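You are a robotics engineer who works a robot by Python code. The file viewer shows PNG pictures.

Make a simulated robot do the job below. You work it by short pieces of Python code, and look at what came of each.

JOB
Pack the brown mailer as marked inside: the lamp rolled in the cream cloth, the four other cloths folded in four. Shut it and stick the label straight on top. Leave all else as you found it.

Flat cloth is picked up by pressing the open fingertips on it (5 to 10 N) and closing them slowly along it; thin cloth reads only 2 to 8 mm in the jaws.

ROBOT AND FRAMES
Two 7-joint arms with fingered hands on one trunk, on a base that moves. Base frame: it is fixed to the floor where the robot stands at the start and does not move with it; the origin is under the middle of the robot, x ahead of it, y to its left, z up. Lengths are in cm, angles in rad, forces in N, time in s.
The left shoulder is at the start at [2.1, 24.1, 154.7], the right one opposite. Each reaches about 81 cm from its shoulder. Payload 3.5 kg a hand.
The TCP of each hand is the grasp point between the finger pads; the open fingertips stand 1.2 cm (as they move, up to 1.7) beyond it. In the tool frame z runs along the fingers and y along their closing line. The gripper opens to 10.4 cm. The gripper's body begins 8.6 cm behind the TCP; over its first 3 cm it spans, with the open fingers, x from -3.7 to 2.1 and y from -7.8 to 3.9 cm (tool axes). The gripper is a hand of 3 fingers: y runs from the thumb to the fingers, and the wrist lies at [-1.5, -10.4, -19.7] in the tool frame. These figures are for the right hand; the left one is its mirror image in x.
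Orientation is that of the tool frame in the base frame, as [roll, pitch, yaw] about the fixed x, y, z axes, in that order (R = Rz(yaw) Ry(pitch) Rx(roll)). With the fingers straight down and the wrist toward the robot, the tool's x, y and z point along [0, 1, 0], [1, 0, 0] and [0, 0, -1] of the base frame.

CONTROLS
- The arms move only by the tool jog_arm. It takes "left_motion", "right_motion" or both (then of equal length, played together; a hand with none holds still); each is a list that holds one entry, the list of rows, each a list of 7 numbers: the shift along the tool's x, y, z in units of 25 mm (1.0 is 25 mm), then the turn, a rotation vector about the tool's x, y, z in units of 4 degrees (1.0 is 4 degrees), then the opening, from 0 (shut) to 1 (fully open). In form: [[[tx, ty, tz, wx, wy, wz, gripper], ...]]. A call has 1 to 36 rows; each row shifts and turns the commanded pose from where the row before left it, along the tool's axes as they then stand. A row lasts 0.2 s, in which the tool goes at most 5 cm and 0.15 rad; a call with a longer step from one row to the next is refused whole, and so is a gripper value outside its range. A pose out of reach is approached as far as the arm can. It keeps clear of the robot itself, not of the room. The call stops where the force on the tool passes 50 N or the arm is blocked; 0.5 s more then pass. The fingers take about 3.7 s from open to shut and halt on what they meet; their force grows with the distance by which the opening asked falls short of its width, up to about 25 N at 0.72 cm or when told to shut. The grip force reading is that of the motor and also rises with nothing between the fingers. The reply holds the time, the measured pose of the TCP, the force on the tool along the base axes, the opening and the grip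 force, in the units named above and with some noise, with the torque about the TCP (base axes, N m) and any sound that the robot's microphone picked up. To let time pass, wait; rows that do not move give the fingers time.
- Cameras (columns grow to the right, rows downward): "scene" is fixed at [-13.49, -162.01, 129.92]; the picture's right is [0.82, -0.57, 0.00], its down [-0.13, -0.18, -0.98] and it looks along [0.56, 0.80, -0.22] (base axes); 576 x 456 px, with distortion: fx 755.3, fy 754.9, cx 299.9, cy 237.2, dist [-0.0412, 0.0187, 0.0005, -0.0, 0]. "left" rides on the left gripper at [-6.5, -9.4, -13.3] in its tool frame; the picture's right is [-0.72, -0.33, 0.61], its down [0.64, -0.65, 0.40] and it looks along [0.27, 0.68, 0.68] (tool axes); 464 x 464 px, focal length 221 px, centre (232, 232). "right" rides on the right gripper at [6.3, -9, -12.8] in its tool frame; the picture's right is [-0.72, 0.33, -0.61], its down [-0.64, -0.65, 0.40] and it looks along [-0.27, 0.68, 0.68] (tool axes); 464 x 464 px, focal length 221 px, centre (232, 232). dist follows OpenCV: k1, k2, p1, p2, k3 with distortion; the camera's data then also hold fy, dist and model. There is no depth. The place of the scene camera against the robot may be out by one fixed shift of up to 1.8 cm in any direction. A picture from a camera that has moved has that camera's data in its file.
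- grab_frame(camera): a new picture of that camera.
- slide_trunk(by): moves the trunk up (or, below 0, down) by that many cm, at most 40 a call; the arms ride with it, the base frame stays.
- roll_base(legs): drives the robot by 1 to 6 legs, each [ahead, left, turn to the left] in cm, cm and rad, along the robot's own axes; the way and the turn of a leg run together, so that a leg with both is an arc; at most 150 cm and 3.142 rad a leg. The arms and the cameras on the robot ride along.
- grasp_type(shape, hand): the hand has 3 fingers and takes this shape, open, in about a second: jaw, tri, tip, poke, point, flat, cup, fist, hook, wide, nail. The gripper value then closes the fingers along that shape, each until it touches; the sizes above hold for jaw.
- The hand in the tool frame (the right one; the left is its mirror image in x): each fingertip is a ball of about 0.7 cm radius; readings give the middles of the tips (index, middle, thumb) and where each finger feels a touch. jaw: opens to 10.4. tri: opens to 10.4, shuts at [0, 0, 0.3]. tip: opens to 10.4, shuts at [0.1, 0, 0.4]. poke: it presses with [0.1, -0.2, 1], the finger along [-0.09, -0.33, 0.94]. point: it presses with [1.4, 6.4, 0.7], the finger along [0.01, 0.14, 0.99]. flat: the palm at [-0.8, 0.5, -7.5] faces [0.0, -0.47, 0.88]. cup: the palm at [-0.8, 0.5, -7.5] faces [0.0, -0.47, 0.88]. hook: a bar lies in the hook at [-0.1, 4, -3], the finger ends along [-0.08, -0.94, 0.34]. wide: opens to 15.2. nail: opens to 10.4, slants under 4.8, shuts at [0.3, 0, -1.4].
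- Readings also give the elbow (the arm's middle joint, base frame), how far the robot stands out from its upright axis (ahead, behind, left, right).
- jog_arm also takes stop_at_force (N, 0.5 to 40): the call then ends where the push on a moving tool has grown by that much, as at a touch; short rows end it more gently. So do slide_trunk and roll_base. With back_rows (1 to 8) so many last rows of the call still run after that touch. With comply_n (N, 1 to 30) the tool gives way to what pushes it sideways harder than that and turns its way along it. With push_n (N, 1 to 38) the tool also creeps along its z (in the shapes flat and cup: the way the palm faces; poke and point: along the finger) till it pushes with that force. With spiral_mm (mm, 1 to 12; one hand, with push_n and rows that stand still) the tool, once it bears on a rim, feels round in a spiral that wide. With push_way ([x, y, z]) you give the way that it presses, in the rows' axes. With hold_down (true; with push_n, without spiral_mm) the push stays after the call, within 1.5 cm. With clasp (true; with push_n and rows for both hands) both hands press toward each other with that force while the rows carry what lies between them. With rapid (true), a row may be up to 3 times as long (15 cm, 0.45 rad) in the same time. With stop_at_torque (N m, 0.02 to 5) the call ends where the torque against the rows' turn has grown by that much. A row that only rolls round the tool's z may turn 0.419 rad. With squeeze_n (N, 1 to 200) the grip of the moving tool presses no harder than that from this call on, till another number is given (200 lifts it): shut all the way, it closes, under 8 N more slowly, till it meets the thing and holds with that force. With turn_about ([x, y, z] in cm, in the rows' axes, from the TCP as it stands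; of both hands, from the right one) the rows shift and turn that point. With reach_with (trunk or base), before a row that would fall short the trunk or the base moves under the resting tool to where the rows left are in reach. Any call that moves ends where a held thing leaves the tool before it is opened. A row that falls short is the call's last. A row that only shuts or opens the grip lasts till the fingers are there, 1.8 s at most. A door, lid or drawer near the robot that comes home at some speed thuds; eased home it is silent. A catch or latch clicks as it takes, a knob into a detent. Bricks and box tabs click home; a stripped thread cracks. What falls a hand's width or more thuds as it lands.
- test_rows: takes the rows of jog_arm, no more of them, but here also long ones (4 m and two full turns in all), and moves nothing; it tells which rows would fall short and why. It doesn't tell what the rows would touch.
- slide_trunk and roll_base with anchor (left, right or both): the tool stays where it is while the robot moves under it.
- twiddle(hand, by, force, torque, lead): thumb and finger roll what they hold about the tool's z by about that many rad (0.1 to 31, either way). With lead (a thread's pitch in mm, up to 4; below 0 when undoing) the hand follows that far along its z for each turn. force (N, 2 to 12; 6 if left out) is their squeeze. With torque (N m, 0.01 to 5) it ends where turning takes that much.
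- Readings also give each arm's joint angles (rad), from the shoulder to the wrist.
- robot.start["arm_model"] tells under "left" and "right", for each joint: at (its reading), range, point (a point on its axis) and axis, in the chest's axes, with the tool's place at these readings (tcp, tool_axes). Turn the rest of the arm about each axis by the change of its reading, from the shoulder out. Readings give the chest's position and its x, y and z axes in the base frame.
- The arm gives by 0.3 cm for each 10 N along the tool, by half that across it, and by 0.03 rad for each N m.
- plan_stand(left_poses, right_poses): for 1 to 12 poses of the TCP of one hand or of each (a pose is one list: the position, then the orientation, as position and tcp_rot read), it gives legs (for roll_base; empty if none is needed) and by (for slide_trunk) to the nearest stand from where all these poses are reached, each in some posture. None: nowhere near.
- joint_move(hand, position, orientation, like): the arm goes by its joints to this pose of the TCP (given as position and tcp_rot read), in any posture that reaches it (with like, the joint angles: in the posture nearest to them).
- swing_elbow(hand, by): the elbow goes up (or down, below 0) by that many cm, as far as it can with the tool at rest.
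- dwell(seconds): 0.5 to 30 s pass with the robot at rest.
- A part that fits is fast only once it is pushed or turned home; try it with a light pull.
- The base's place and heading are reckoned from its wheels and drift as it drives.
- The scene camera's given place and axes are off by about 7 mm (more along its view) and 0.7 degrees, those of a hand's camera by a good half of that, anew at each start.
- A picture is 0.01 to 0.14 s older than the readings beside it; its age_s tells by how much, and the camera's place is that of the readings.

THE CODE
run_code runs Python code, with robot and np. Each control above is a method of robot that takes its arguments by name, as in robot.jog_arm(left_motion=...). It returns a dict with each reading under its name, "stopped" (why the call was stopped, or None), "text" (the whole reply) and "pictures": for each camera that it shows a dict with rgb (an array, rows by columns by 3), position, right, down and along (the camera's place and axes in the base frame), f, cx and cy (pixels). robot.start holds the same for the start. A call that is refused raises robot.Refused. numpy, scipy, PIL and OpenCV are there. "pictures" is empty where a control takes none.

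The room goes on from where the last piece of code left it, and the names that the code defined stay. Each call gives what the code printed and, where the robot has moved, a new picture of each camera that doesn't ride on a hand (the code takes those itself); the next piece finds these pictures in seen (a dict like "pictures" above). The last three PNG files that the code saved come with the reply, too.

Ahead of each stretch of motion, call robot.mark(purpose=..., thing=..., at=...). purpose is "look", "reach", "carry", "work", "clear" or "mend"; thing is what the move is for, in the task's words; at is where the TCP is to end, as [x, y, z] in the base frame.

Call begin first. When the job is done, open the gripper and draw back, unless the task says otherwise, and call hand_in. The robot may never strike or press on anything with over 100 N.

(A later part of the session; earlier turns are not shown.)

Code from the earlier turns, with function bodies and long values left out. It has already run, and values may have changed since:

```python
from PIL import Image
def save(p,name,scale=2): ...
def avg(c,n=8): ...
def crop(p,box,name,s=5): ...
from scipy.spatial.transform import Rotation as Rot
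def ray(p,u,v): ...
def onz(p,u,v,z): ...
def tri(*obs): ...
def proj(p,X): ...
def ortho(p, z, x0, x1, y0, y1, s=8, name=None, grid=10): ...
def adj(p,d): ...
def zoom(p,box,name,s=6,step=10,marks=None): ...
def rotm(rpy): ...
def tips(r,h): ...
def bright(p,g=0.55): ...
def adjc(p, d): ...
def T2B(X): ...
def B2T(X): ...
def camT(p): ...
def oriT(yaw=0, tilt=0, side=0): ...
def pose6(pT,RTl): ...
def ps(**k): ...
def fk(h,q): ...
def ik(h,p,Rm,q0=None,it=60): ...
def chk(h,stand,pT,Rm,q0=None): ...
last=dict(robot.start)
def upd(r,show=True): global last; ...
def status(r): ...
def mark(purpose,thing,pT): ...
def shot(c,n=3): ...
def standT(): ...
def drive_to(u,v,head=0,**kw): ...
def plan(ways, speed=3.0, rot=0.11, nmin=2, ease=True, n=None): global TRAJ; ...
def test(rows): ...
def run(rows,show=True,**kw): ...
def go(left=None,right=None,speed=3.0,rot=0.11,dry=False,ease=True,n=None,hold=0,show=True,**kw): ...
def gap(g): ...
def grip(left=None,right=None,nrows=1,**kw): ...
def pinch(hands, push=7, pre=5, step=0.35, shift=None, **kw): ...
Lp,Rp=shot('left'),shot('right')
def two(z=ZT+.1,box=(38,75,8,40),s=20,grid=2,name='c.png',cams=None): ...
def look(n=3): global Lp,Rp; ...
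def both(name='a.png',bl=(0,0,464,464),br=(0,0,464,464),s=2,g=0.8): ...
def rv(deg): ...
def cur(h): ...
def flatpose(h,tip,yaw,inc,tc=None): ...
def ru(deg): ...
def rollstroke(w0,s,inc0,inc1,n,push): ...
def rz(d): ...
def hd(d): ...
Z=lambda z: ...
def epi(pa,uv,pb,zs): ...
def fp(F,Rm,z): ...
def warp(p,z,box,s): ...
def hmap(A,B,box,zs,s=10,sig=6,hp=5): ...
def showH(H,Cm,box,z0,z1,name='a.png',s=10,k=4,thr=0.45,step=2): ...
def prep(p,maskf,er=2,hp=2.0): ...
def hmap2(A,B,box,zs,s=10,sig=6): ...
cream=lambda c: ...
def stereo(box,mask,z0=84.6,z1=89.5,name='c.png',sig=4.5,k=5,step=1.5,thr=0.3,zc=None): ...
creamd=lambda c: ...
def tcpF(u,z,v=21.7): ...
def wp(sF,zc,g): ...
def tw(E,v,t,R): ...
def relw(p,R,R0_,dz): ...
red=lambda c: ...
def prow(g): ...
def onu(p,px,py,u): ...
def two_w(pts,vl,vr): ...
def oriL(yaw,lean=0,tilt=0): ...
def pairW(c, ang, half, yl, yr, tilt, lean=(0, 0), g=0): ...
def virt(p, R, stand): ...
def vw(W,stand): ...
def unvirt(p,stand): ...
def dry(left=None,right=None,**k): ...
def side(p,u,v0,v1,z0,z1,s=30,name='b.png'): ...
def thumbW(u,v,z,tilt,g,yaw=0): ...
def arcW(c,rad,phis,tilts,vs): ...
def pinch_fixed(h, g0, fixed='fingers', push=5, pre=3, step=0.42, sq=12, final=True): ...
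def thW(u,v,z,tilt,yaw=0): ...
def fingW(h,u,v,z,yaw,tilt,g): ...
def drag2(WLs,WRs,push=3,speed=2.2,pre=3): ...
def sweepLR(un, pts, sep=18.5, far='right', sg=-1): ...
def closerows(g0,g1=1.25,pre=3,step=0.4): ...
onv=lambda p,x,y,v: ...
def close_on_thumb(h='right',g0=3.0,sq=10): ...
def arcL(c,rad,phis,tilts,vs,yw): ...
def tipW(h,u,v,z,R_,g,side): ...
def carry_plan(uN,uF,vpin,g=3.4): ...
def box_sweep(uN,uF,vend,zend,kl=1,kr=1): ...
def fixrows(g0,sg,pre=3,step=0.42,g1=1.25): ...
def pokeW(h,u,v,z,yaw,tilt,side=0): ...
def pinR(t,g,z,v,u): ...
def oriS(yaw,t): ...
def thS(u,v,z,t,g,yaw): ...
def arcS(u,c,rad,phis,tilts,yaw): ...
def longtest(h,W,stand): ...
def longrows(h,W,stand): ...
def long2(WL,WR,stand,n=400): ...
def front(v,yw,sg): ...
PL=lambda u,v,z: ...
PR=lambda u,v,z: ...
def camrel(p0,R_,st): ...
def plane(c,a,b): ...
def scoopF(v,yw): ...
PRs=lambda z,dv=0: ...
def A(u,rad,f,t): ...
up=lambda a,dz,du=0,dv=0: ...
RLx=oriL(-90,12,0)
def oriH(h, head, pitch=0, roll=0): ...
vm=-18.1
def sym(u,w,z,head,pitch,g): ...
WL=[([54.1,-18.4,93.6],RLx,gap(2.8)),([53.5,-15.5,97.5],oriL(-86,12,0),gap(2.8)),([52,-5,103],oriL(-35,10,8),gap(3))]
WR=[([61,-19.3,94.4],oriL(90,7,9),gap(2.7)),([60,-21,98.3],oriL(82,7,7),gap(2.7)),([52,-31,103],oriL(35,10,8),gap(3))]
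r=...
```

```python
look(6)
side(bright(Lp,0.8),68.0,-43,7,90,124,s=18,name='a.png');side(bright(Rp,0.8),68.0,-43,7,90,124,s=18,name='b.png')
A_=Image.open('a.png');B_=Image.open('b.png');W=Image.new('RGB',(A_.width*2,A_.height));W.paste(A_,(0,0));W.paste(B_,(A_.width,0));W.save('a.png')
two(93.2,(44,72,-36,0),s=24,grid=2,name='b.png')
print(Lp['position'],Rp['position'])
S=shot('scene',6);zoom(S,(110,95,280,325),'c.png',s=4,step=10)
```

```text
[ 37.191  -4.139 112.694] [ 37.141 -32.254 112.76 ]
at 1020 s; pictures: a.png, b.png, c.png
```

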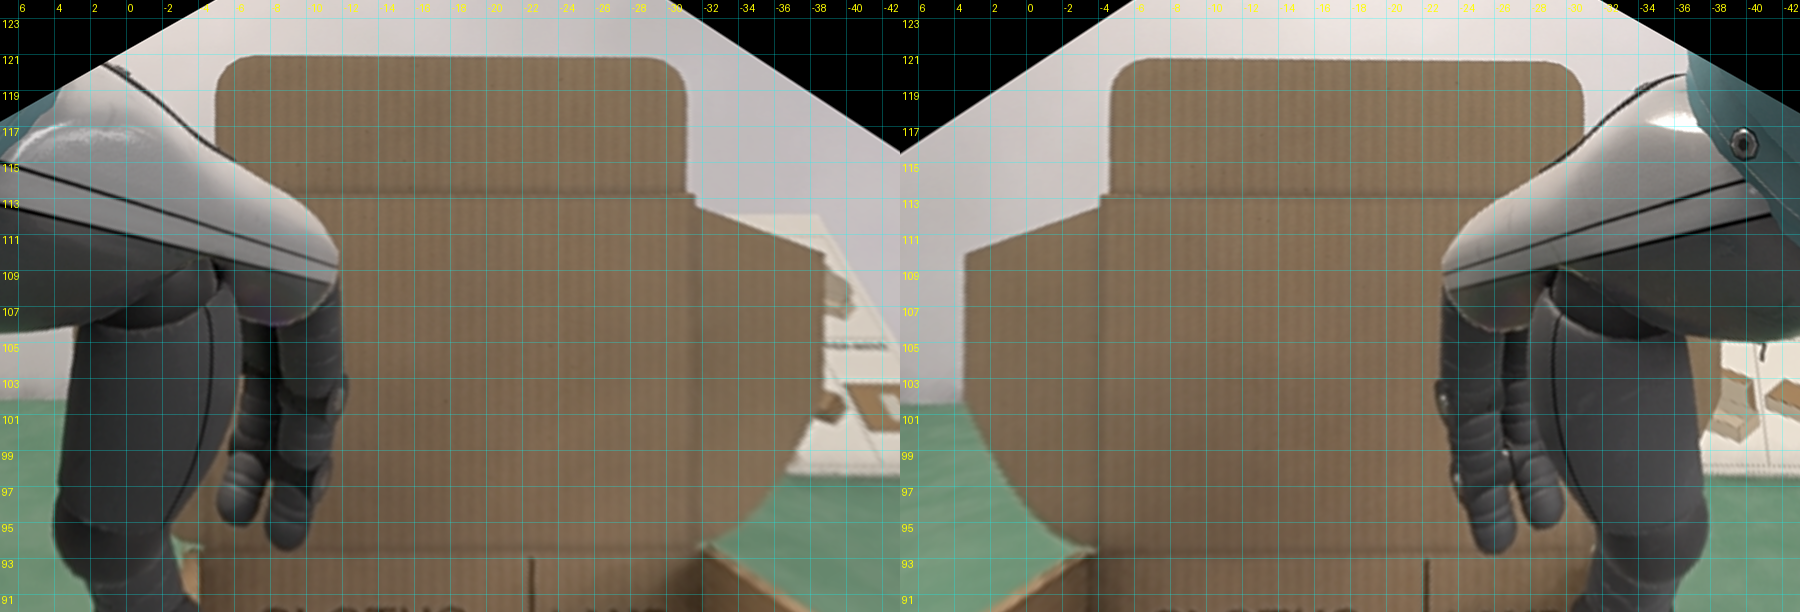

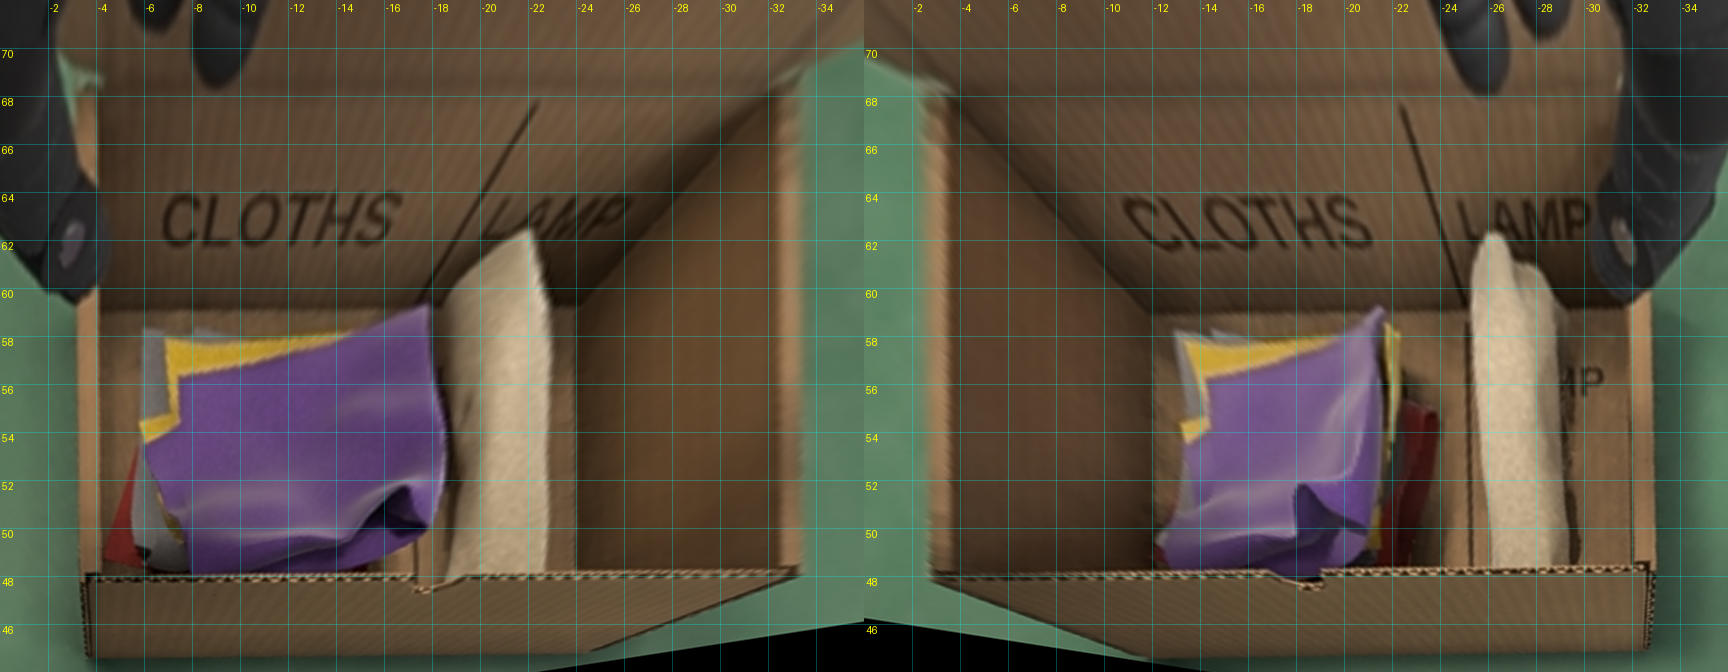

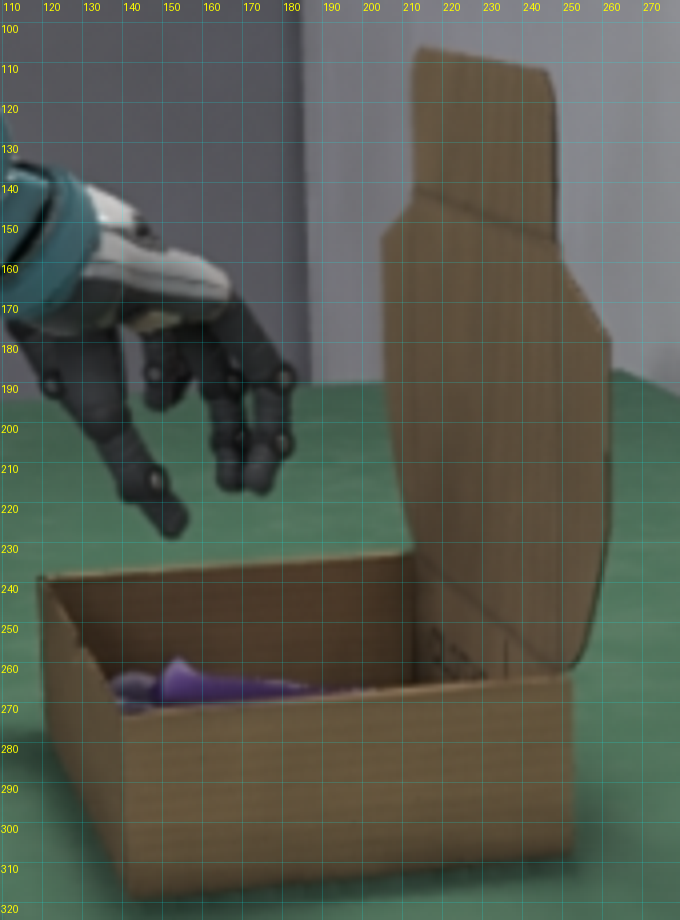

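```python
print(r['text'][:1500])
for h in('left','right'):
    print(h,[ (j['range']) for j in robot.start['arm_model'][h]['joints']] if 'joints' in robot.start['arm_model'][h] else robot.start['arm_model'][h].keys())
print([k for k in last.keys()])
```

```text
t: 1020.0
left_position: [48.91, -18.5, 103.09]
left_tcp_rot: [2.859, -0.104, 0.699]
left_force: [0.8, 0.1, -0.1]
left_moment: [-0.04, 0.1, -0.06]
left_finger_gap: 3.06
left_grasp_force: 0.1
left_shape: jaw
left_fingertips: [[-0.58, 2.24, 0.42], [1.03, 2.19, 0.4], [0.11, -2.33, 0.24]]
left_joint angles: [1.241, 0.157, -1.471, 2.047, 0.325, -1.491, 1.115]
left_elbow: [50.3, 18.3, 114.4]
right_position: [42.01, -43.49, 103.01]
right_tcp_rot: [2.861, 0.104, 1.906]
right_force: [0.1, -0.4, -0.6]
right_moment: [0.06, -0.1, 0.04]
right_finger_gap: 2.92
right_grasp_force: 0.1
right_shape: jaw
right_fingertips: [[0.59, 2.21, 0.35], [-1.05, 2.22, 0.39], [-0.02, -2.27, 0.32]]
right_joint angles: [0.422, 1.808, -0.766, 2.183, 1.655, -0.171, -0.281]
right_elbow: [2.5, -51.3, 131.9]
trunk travel left (down, up): [-35.9, 39.5]
robot x, y, heading: [11.81, 1.83, -0.265]
stands out: [46.0, 24.0, 32.0, 61.0]
chest position: [14.75, 1.25, 126.5]
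chest axes: [[0.9604, -0.2654, -0.0852], [0.2663, 0.9639, -0.0005], [0.0822, -0.0222, 0.9964]]
cut short: leg 1
left dict_keys(['at', 'range', 'point', 'axis', 'slides', 'tcp', 'tool_axes'])
right dict_keys(['at', 'range', 'point', 'axis', 'slides', 'tcp', 'tool_axes'])
['stopped', 'text', 't', 'left_position', 'left_tcp_rot', 'left_force', 'left_moment', 'left_finger_gap', 'left_grasp_force', 'left_shape', 'left_fingertips', 'left_joint angles', 'left_elbow', 'right_position', 'right_tcp_rot', 'right_force', 'right_moment', 'right_finger_gap', 'right_grasp_force', 'right_shape', 'right_fingertips', 'right_joint angles', 'right_elbow', 'trunk travel left (down, up)', 'robot x, y, heading', 'stands out', 'chest position', 'chest axes', 'pictures', 'arm_model', 'left hand out of reach, approached as far as the arm can', "left joints allow a turn about the tool's z of", "right joints allow a turn about the tool's z of", 'left_mean force', 'right_mean force', 'right_touch', 'left_touch', 'stopped in row 4 (right hand)', 'stopped in row 5 (left hand)', 'stopped in row 4 (left hand)', 'stopped in row 2 (right hand)', 'stopped in row 14 (right hand)', 'stopped in row 7 (right hand)', 'stopped in row 13 (right hand)', 'stopped in row 3 (right hand)', 'stopped in row 3 (left hand)', 'stopped in row 10 (left hand)', 'stopped in row 9 (right hand)', 'stopped in row 6 (right hand)', 'stopped in row 11 (left hand)', 'cut short']
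at 1020 s; pictures: none, as the robot has not moved
```

```python
for h in('left','right'): print(h,robot.start['arm_model'][h]['range'])
vm=-18.0
(u0,v0),h0=standT();du,dv=5-u0,vm-v0
pl,Rl=cur('left');pr,Rr=cur('right')
pitch=20
Ws=[sym(55,19,104,45,pitch+15,3),sym(65,25,105,60,pitch,3),sym(67.8,19,105,60,pitch,3),sym(64.3,17.5,105,25,pitch,3),sym(61.5,10.6,105,25,pitch,4),sym(53,11.5,99,25,pitch-10,4)]
WL=[(pl+[du,dv,0],Rl,0),([50,-12,104],oriT(20,40,-20),0)]+[w[0] for w in Ws];WR=[(pr+[du,dv,0],Rr,0),([50,-45,104],oriT(-20,40,20),0)]+[w[1] for w in Ws]
print(long2(WL,WR,(5,vm,0),600))
for h,R_ in(('left',Rl),('right',Rr)): print(np.degrees(Rot.from_matrix(oriH(h,60,20)@R_.T).magnitude()), oriH(h,60,20).round(2))
```

```text
left [[-1.15192, 2.96706], [-0.40143, 2.56563], [-2.56563, 2.56563], [0.03491, 2.51327], [-2.86234, 2.86234], [-2.00713, 2.00713], [-3.00197, 3.00197]]
right [[-1.15192, 2.96706], [-0.40143, 2.56563], [-2.56563, 2.56563], [0.03491, 2.51327], [-2.86234, 2.86234], [-2.00713, 2.00713], [-3.00197, 3.00197]]
OK
109.36226231181561 [[-0.34  0.81  0.47]
 [ 0.    0.5  -0.87]
 [-0.94 -0.3  -0.17]]
109.39737125625925 [[ 0.34  0.81  0.47]
 [ 0.   -0.5   0.87]
 [ 0.94 -0.3  -0.17]]
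at 1020 s; pictures: scene
```

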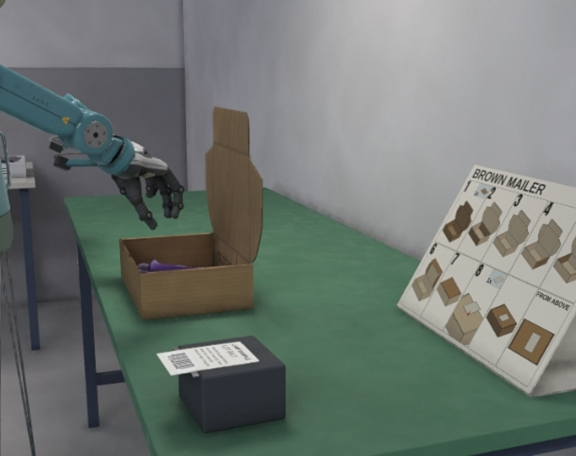

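```python
vm=-17.85
mark('reach','brown mailer lid',[46,-28,103])
r=drive_to(5,vm,0)
pl,Rl=cur('left');pr,Rr=cur('right')
def slerp(Ra,Rb,s): return Rot.from_rotvec(s*Rot.from_matrix(Rb@Ra.T).as_rotvec()).as_matrix()@Ra
pitch=15
E=sym(62,24,106,55,pitch,3)
WL=[([50,-10,105],slerp(Rl,E[0][1],0.45),gap(3)),E[0]];WR=[([52,-47,105],slerp(Rr,E[1][1],0.45),gap(3)),E[1]]
t=dry(WL,WR);print(t)
if t=='OK':
    mark('reach','brown mailer side flaps',E[0][0])
    r=go(left=WL,right=WR,speed=3.2)
look();both('a.png',s=2)
```

```text
t 1022.1 stopped: None
  left [ 46.11 -27.85 103.11] z [ 0.28 -0.08 -0.96] y [ 0.77 -0.57  0.28] F [0.6 0.5 0. ] gap 3.06 gf 0.1 elb [ 38.   8. 114.]
  right [ 45.98 -53.78 103.  ] z [ 0.28  0.07 -0.96] y [0.78 0.57 0.28] F [ 0.7 -0.9 -1.1] gap 2.92 gf 0.0 elb [ 10. -72. 132.]
stand (array([  5.304, -17.427]), np.float64(-0.0054357618448815925)) [3.02, -19.17, 126.5]
OK
t 1026.5 stopped: None
  left [ 61.94   6.14 105.94] z [ 0.56 -0.82 -0.14] y [ 0.79  0.58 -0.21] F [-1.   2.9  1.4] gap 3.06 gf 0.0 elb [ 18.  31. 110.]
  right [ 61.96 -41.91 105.99] z [ 0.55  0.82 -0.15] y [ 0.79 -0.57 -0.21] F [ 0.7 -1.  -0.1] gap 2.92 gf 0.0 elb [ 16. -61. 103.]
  > left joints allow a turn about the tool's z of: [6.283, -2.967]
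  > right joints allow a turn about the tool's z of: [2.443, -6.283]
at 1026 s; pictures: scene, a.png
```

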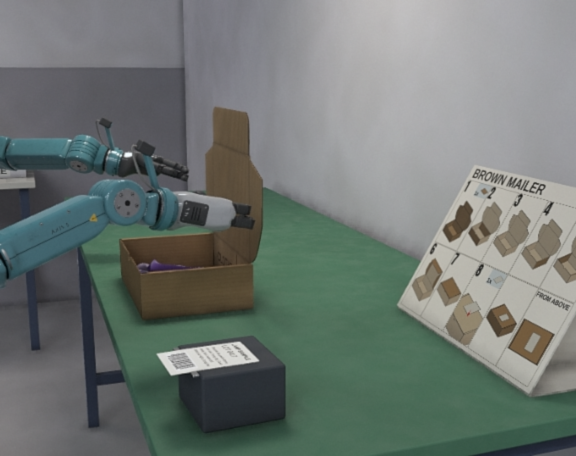

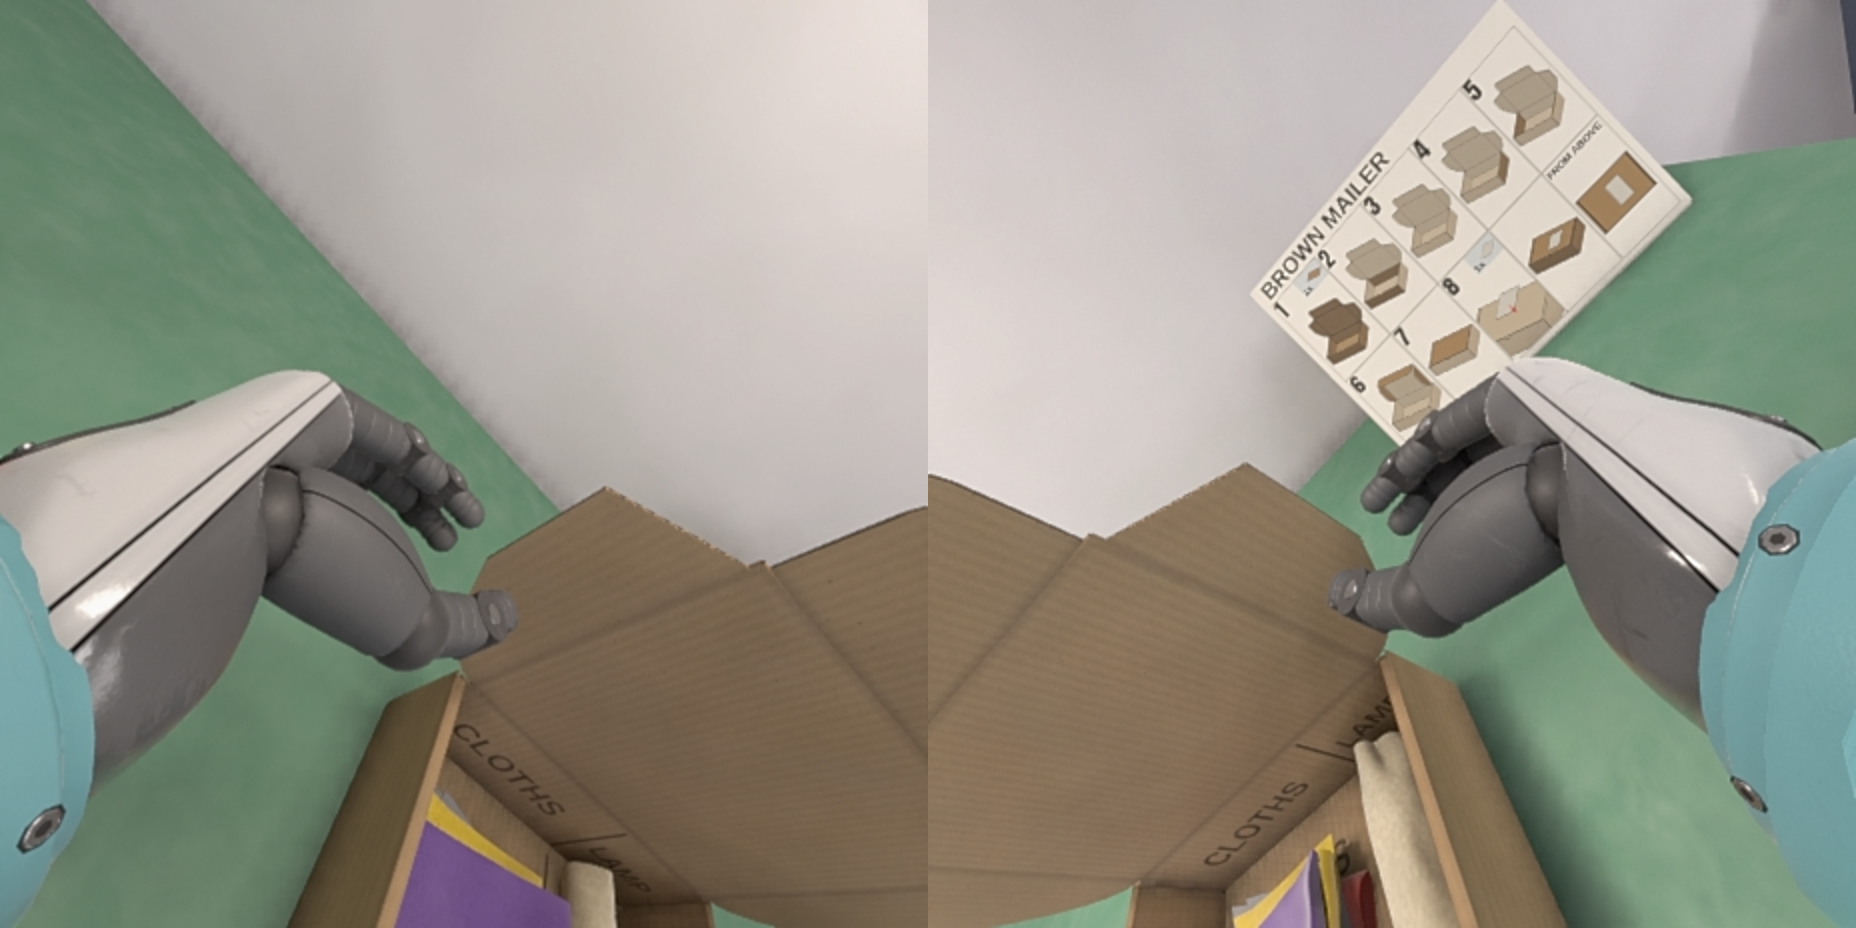

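```python
look(6)
def sides(u,v0,v1,z0,z1,s=18,name='a.png'):
    side(bright(Lp,0.8),u,v0,v1,z0,z1,s=s,name='t1.jpg');side(bright(Rp,0.8),u,v0,v1,z0,z1,s=s,name='t2.jpg')
    A_=Image.open('t1.jpg');B_=Image.open('t2.jpg');W=Image.new('RGB',(A_.width*2,A_.height));W.paste(A_,(0,0));W.paste(B_,(A_.width,0));W.save(name)
sides(68.0,-43,7,86,120)
two(93.4,(54,72,-36,0),s=24,grid=2,name='b.png')
print(Lp['position'],Rp['position'])
print('divider top',tri((Lp,304,418),(Rp,184.5,372)))
print('L flap corner',onu(Lp,302.5,244,68),'R',onu(Rp,159.5,231.5,68))
```

```text
[ 48.845  11.916 116.389] [ 48.287 -47.493 116.014]
divider top (array([ 68.32, -22.04,  91.92]), [0.72, 0.72])
L flap corner [ 68.    3.  109.8] R [ 68.  -39.3 110. ]
at 1026 s; pictures: a.png, b.png
```

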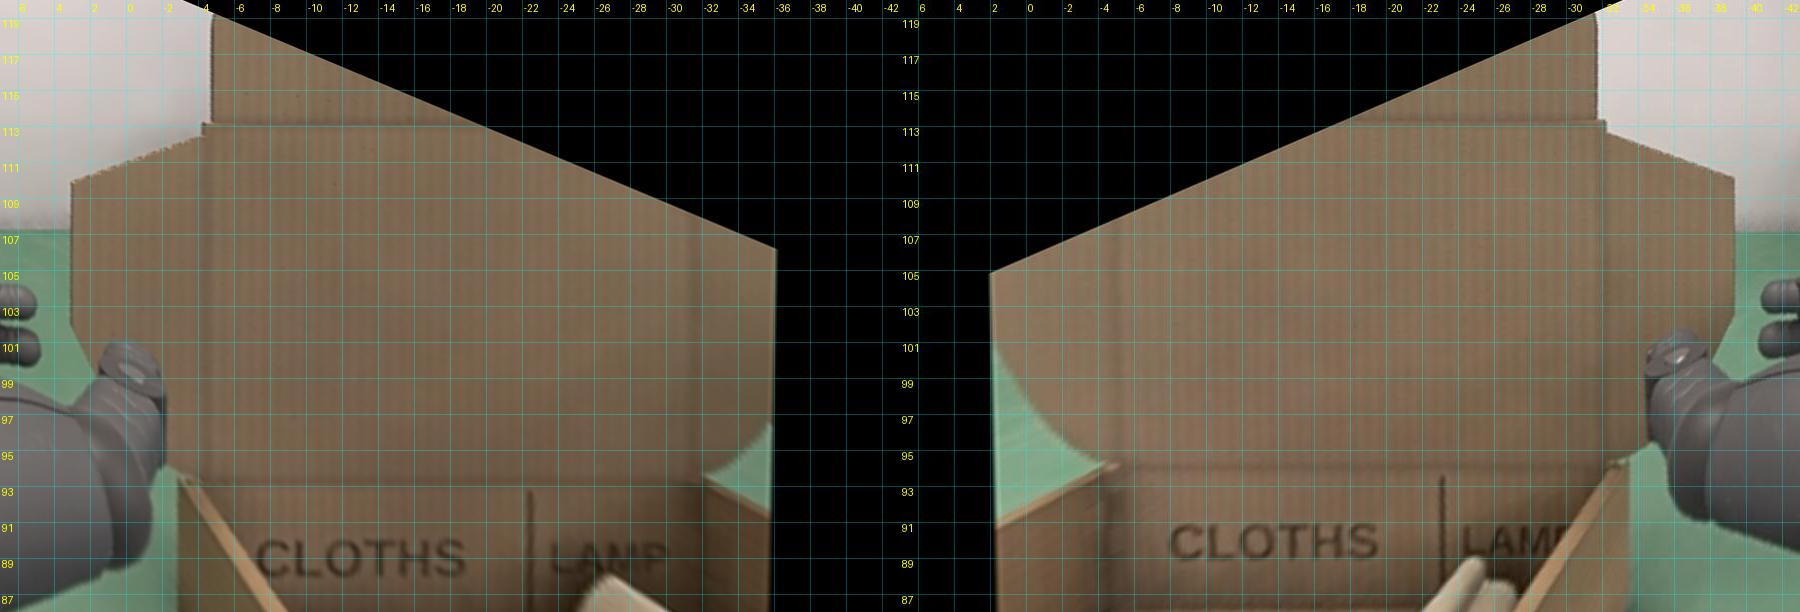

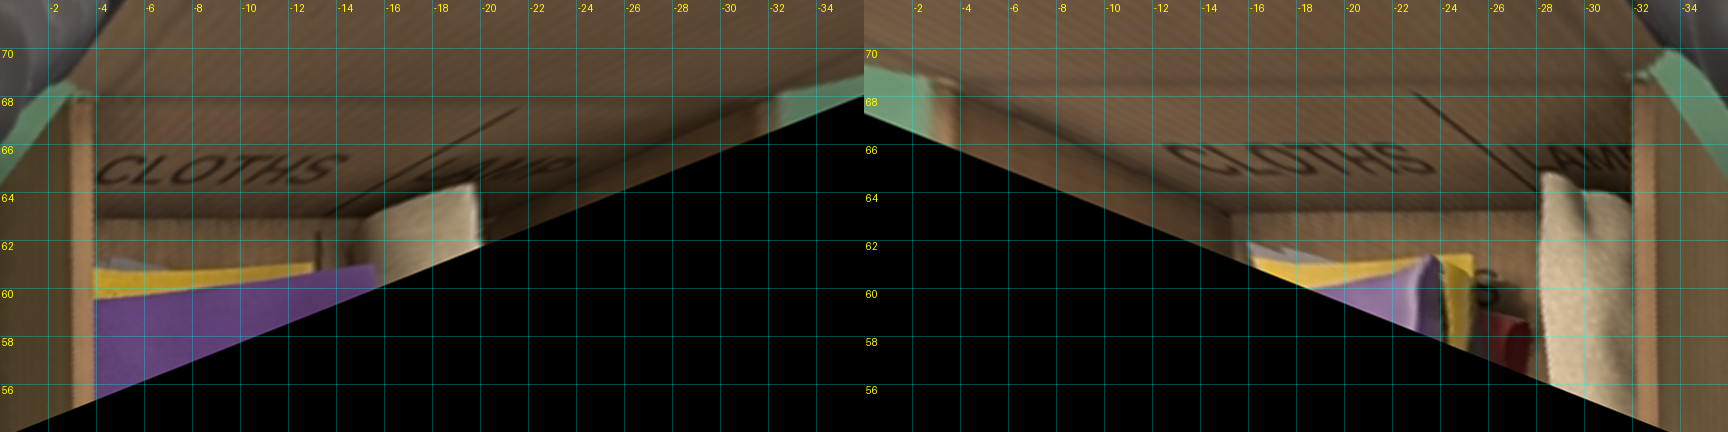

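```python
vm=-18.15;uL=68.35;wc=13.7;zH=93.4
def flapP(th,head,g,r_=5.6,s=12.8,phi=0,pitch=15,fing=False):
    out=[]
    th_=np.radians(th);ph=np.radians(phi)
    n_=0.85 if fing else 0
    a=r_*np.sin(th_)-n_*np.cos(th_);w=wc+r_*np.cos(th_)+n_*np.sin(th_)
    for h,sg in(('left',1),('right',-1)):
        P=np.array([uL-s*np.sin(ph)-a*np.cos(ph),vm+sg*w,zH+s*np.cos(ph)-a*np.sin(ph)])
        R_=oriH(h,head,pitch)
        off=np.array([0.25*sg,g/2+0.72,0.37]) if fing else np.array([0,0,0.33])
        out.append((list(P-R_@off),R_,gap(g) if g>0 else 0))
    return out
Ws=[sym(66.3,23.7,106.2,59,15,3),sym(68.1,22.0,106.2,60,15,3),flapP(0,60,3)]
WL=[w[0] for w in Ws];WR=[w[1] for w in Ws]
print(dry(WL,WR),np.round(WL[-1][0],2),np.round(WR[-1][0],2))
mark('reach','brown mailer side flaps',WL[-1][0])
r=go(left=WL,right=WR,speed=1.8)
look();both('a.png',s=2)
print([B2T(t).round(2) for t in tips(last,'left')]);print([B2T(t).round(2) for t in tips(last,'right')])
```

```text
OK [ 68.19   1.44 106.24] [ 68.19 -37.74 106.24]
t 1028.6 stopped: None
  left [ 68.19   1.5  106.2 ] z [ 0.48 -0.87 -0.13] y [ 0.84  0.5  -0.22] F [-0.9  2.9  1.3] gap 3.06 gf 0.0 elb [ 25.  28. 111.]
  right [ 68.22 -37.73 106.29] z [ 0.49  0.86 -0.13] y [ 0.84 -0.5  -0.22] F [ 0.9 -1.2  0.1] gap 2.92 gf 0.1 elb [ 23. -58. 105.]
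  > left joints allow a turn about the tool's z of: [1.745, -2.094]
  > right joints allow a turn about the tool's z of: [2.094, -1.571]
[array([ 70.41,   2.25, 106.21]), array([ 69.95,   2.25, 104.67]), array([ 66.32,   0.12, 106.58])]
[array([ 70.39, -38.54, 106.32]), array([ 69.99, -38.51, 104.73]), array([ 66.47, -36.31, 106.74])]
at 1029 s; pictures: scene, a.png
```

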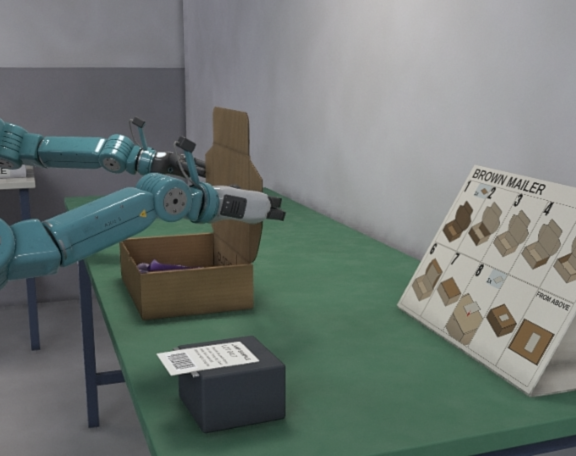

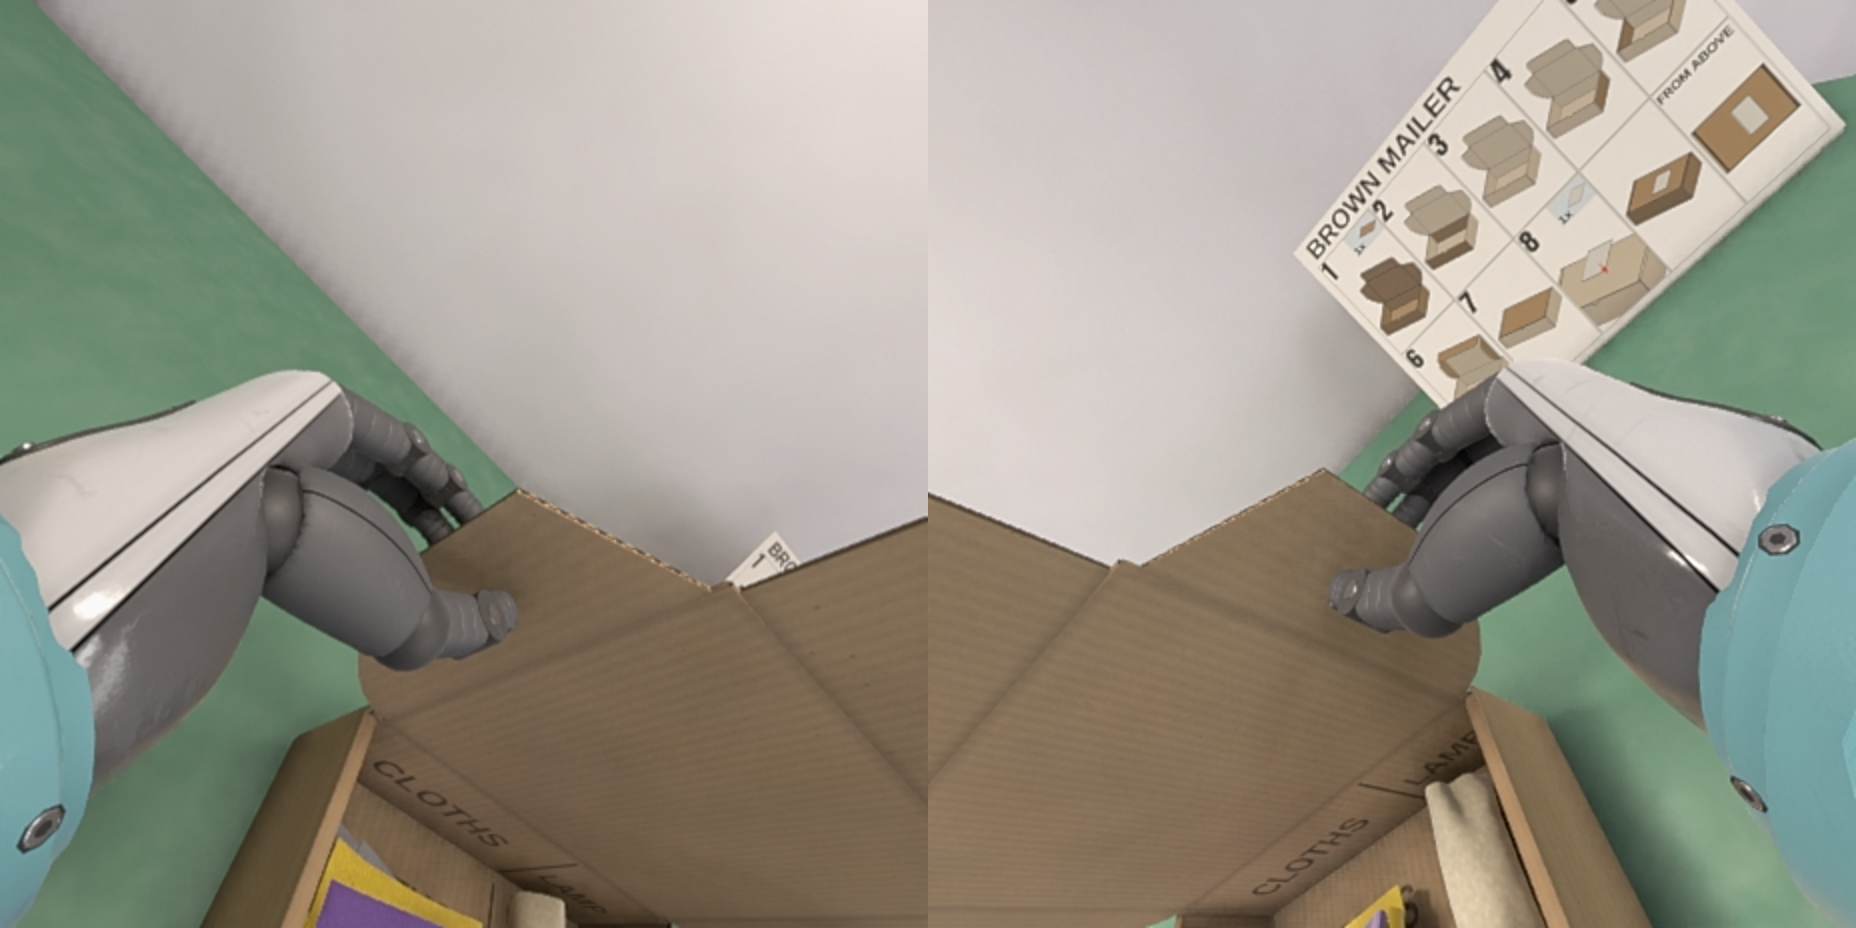

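```python
mark('work','brown mailer side flaps',flapP(60,25,0)[0][0])
rr=[prow(x) for x in (2.5,2.0,1.6,1.25,0.6,0,0)]
r=run({'left':rr,'right':[list(x) for x in rr]},squeeze_n=6)
Ws=[flapP(15,50,0),flapP(30,41,0),flapP(45,32,0),flapP(60,24,0)]
WL=[w[0] for w in Ws];WR=[w[1] for w in Ws]
t=dry(WL,WR,speed=0.9,rot=0.08);print(t)
if t=='OK': r=go(left=WL,right=WR,speed=0.9,rot=0.08)
look();both('a.png',s=2)
```

```text
t 1031.7 stopped: None
  left [ 68.19   1.52 106.21] z [ 0.48 -0.87 -0.13] y [ 0.84  0.5  -0.22] F [-0.6  3.3  1.2] gap 0.87 gf 3.7 elb [ 25.  28. 111.]
  right [ 68.21 -37.72 106.29] z [ 0.49  0.86 -0.13] y [ 0.84 -0.5  -0.22] F [ 0.8 -1.   0.1] gap 0.85 gf 6.1 elb [ 23. -58. 105.]
  > left_mean force: [-0.2, 3.02, 1.26]
  > left_touch: [[-0.31, 0.15, -0.03], [1.38, 0.72, 0.11], [-0.23, -0.46, 0.49]]
  > right_mean force: [0.46, -1.38, 0.23]
  > right_touch: [[0.5, 0.15, 0.02], [-1.2, 0.74, 0.08], [0.17, -0.31, 0.5]]
  > left joints allow a turn about the tool's z of: [1.745, -2.094]
  > right joints allow a turn about the tool's z of: [2.094, -1.571]
OK
t 1034.2 stopped: None
  left [ 63.14  -1.3  106.31] z [ 0.88 -0.4  -0.24] y [ 0.39  0.91 -0.1 ] F [0.6 8.8 0.8] gap 0.88 gf 6.6 elb [ 24.  17. 101.]
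  right [ 63.17 -35.06 106.32] z [ 0.88  0.4  -0.23] y [ 0.39 -0.91 -0.11] F [ 0.6 -4.7 -0.8] gap 0.88 gf 5.6 elb [ 19. -45.  98.]
  > left_touch: [[-0.49, 0.34, 0.17], [1.23, 0.63, 0.07], [-0.26, -0.06, 0.4]]
  > right_touch: [[0.51, 0.29, 0.06], [-1.17, 0.72, 0.03], [0.17, -0.16, 0.42]]
  > left joints allow a turn about the tool's z of: [4.014, -2.094]
  > right joints allow a turn about the tool's z of: [1.047, -4.014]
at 1034 s; pictures: scene, a.png
```

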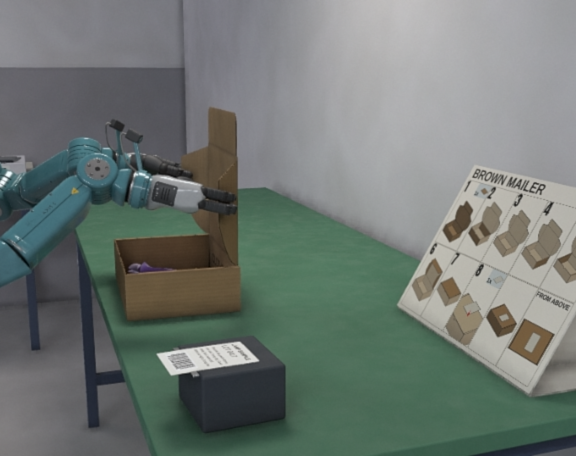

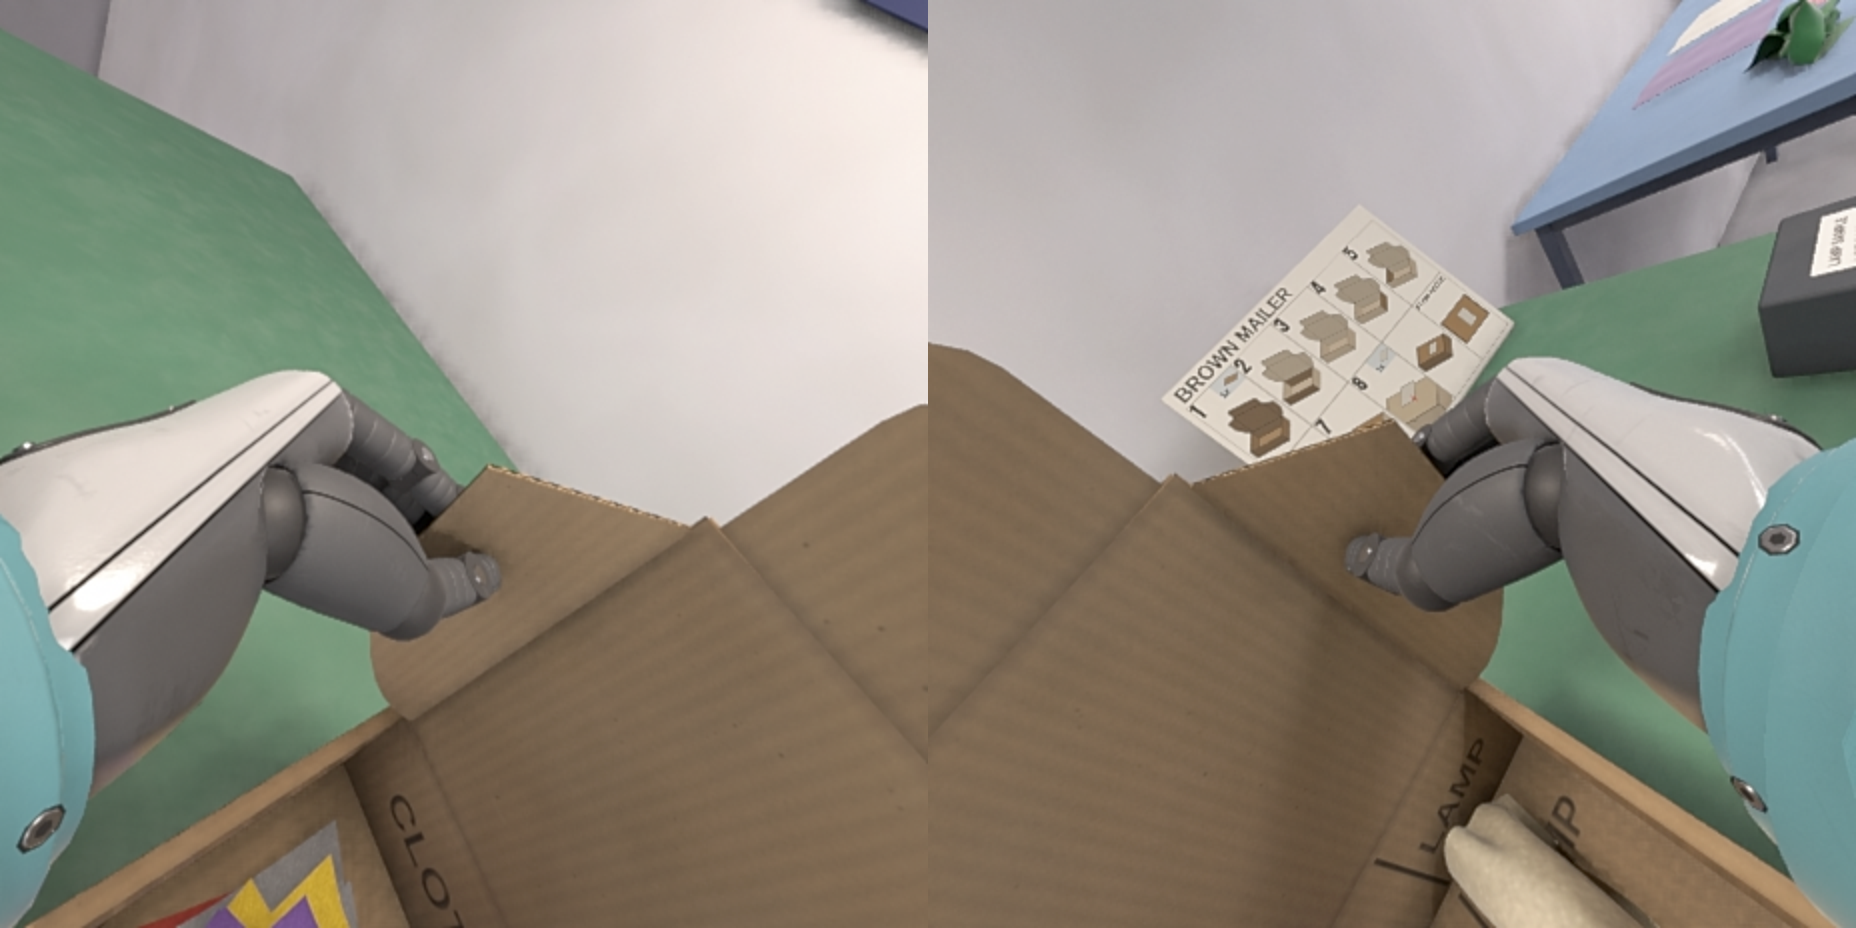

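```python
look(6)
sides(66.5,-43,7,86,122)
two(93.4,(50,72,-36,0),s=24,grid=2,name='b.png')
S=shot('scene',6);zoom(S,(105,95,280,325),'c.png',s=4,step=10)
print(Lp['position'],Rp['position'])
print([B2T(t).round(2) for t in tips(last,'left')]);print([B2T(t).round(2) for t in tips(last,'right')])
print('L flap corner',onz(Lp,244.5,232.5,110),'L crease top',onz(Lp,355,259,113.2),'L hinge',onz(Lp,205,360,93.5))
print('R flap corner',onz(Rp,232.5,210,110),'R crease top',onz(Rp,123.5,237.5,113.2),'R hinge',onz(Rp,268,345,93.5))
```

```text
[ 49.348  -4.303 117.043] [ 48.84  -31.716 116.495]
[array([ 63.87,  -0.69, 106.75]), array([ 63.49,  -0.4 , 105.08]), array([ 62.9 ,  -1.99, 106.36])]
[array([ 63.84, -35.66, 106.7 ]), array([ 63.63, -35.98, 105.16]), array([ 62.96, -34.4 , 106.38])]
L flap corner [ 62.192   0.542 110.   ] L crease top [ 67.254  -5.111 113.2  ] L hinge [66.735 -4.972 93.5  ]
R flap corner [ 60.938 -38.15  110.   ] R crease top [ 65.204 -32.684 113.2  ] R hinge [ 65.609 -32.857  93.5  ]
at 1034 s; pictures: a.png, b.png, c.png
```

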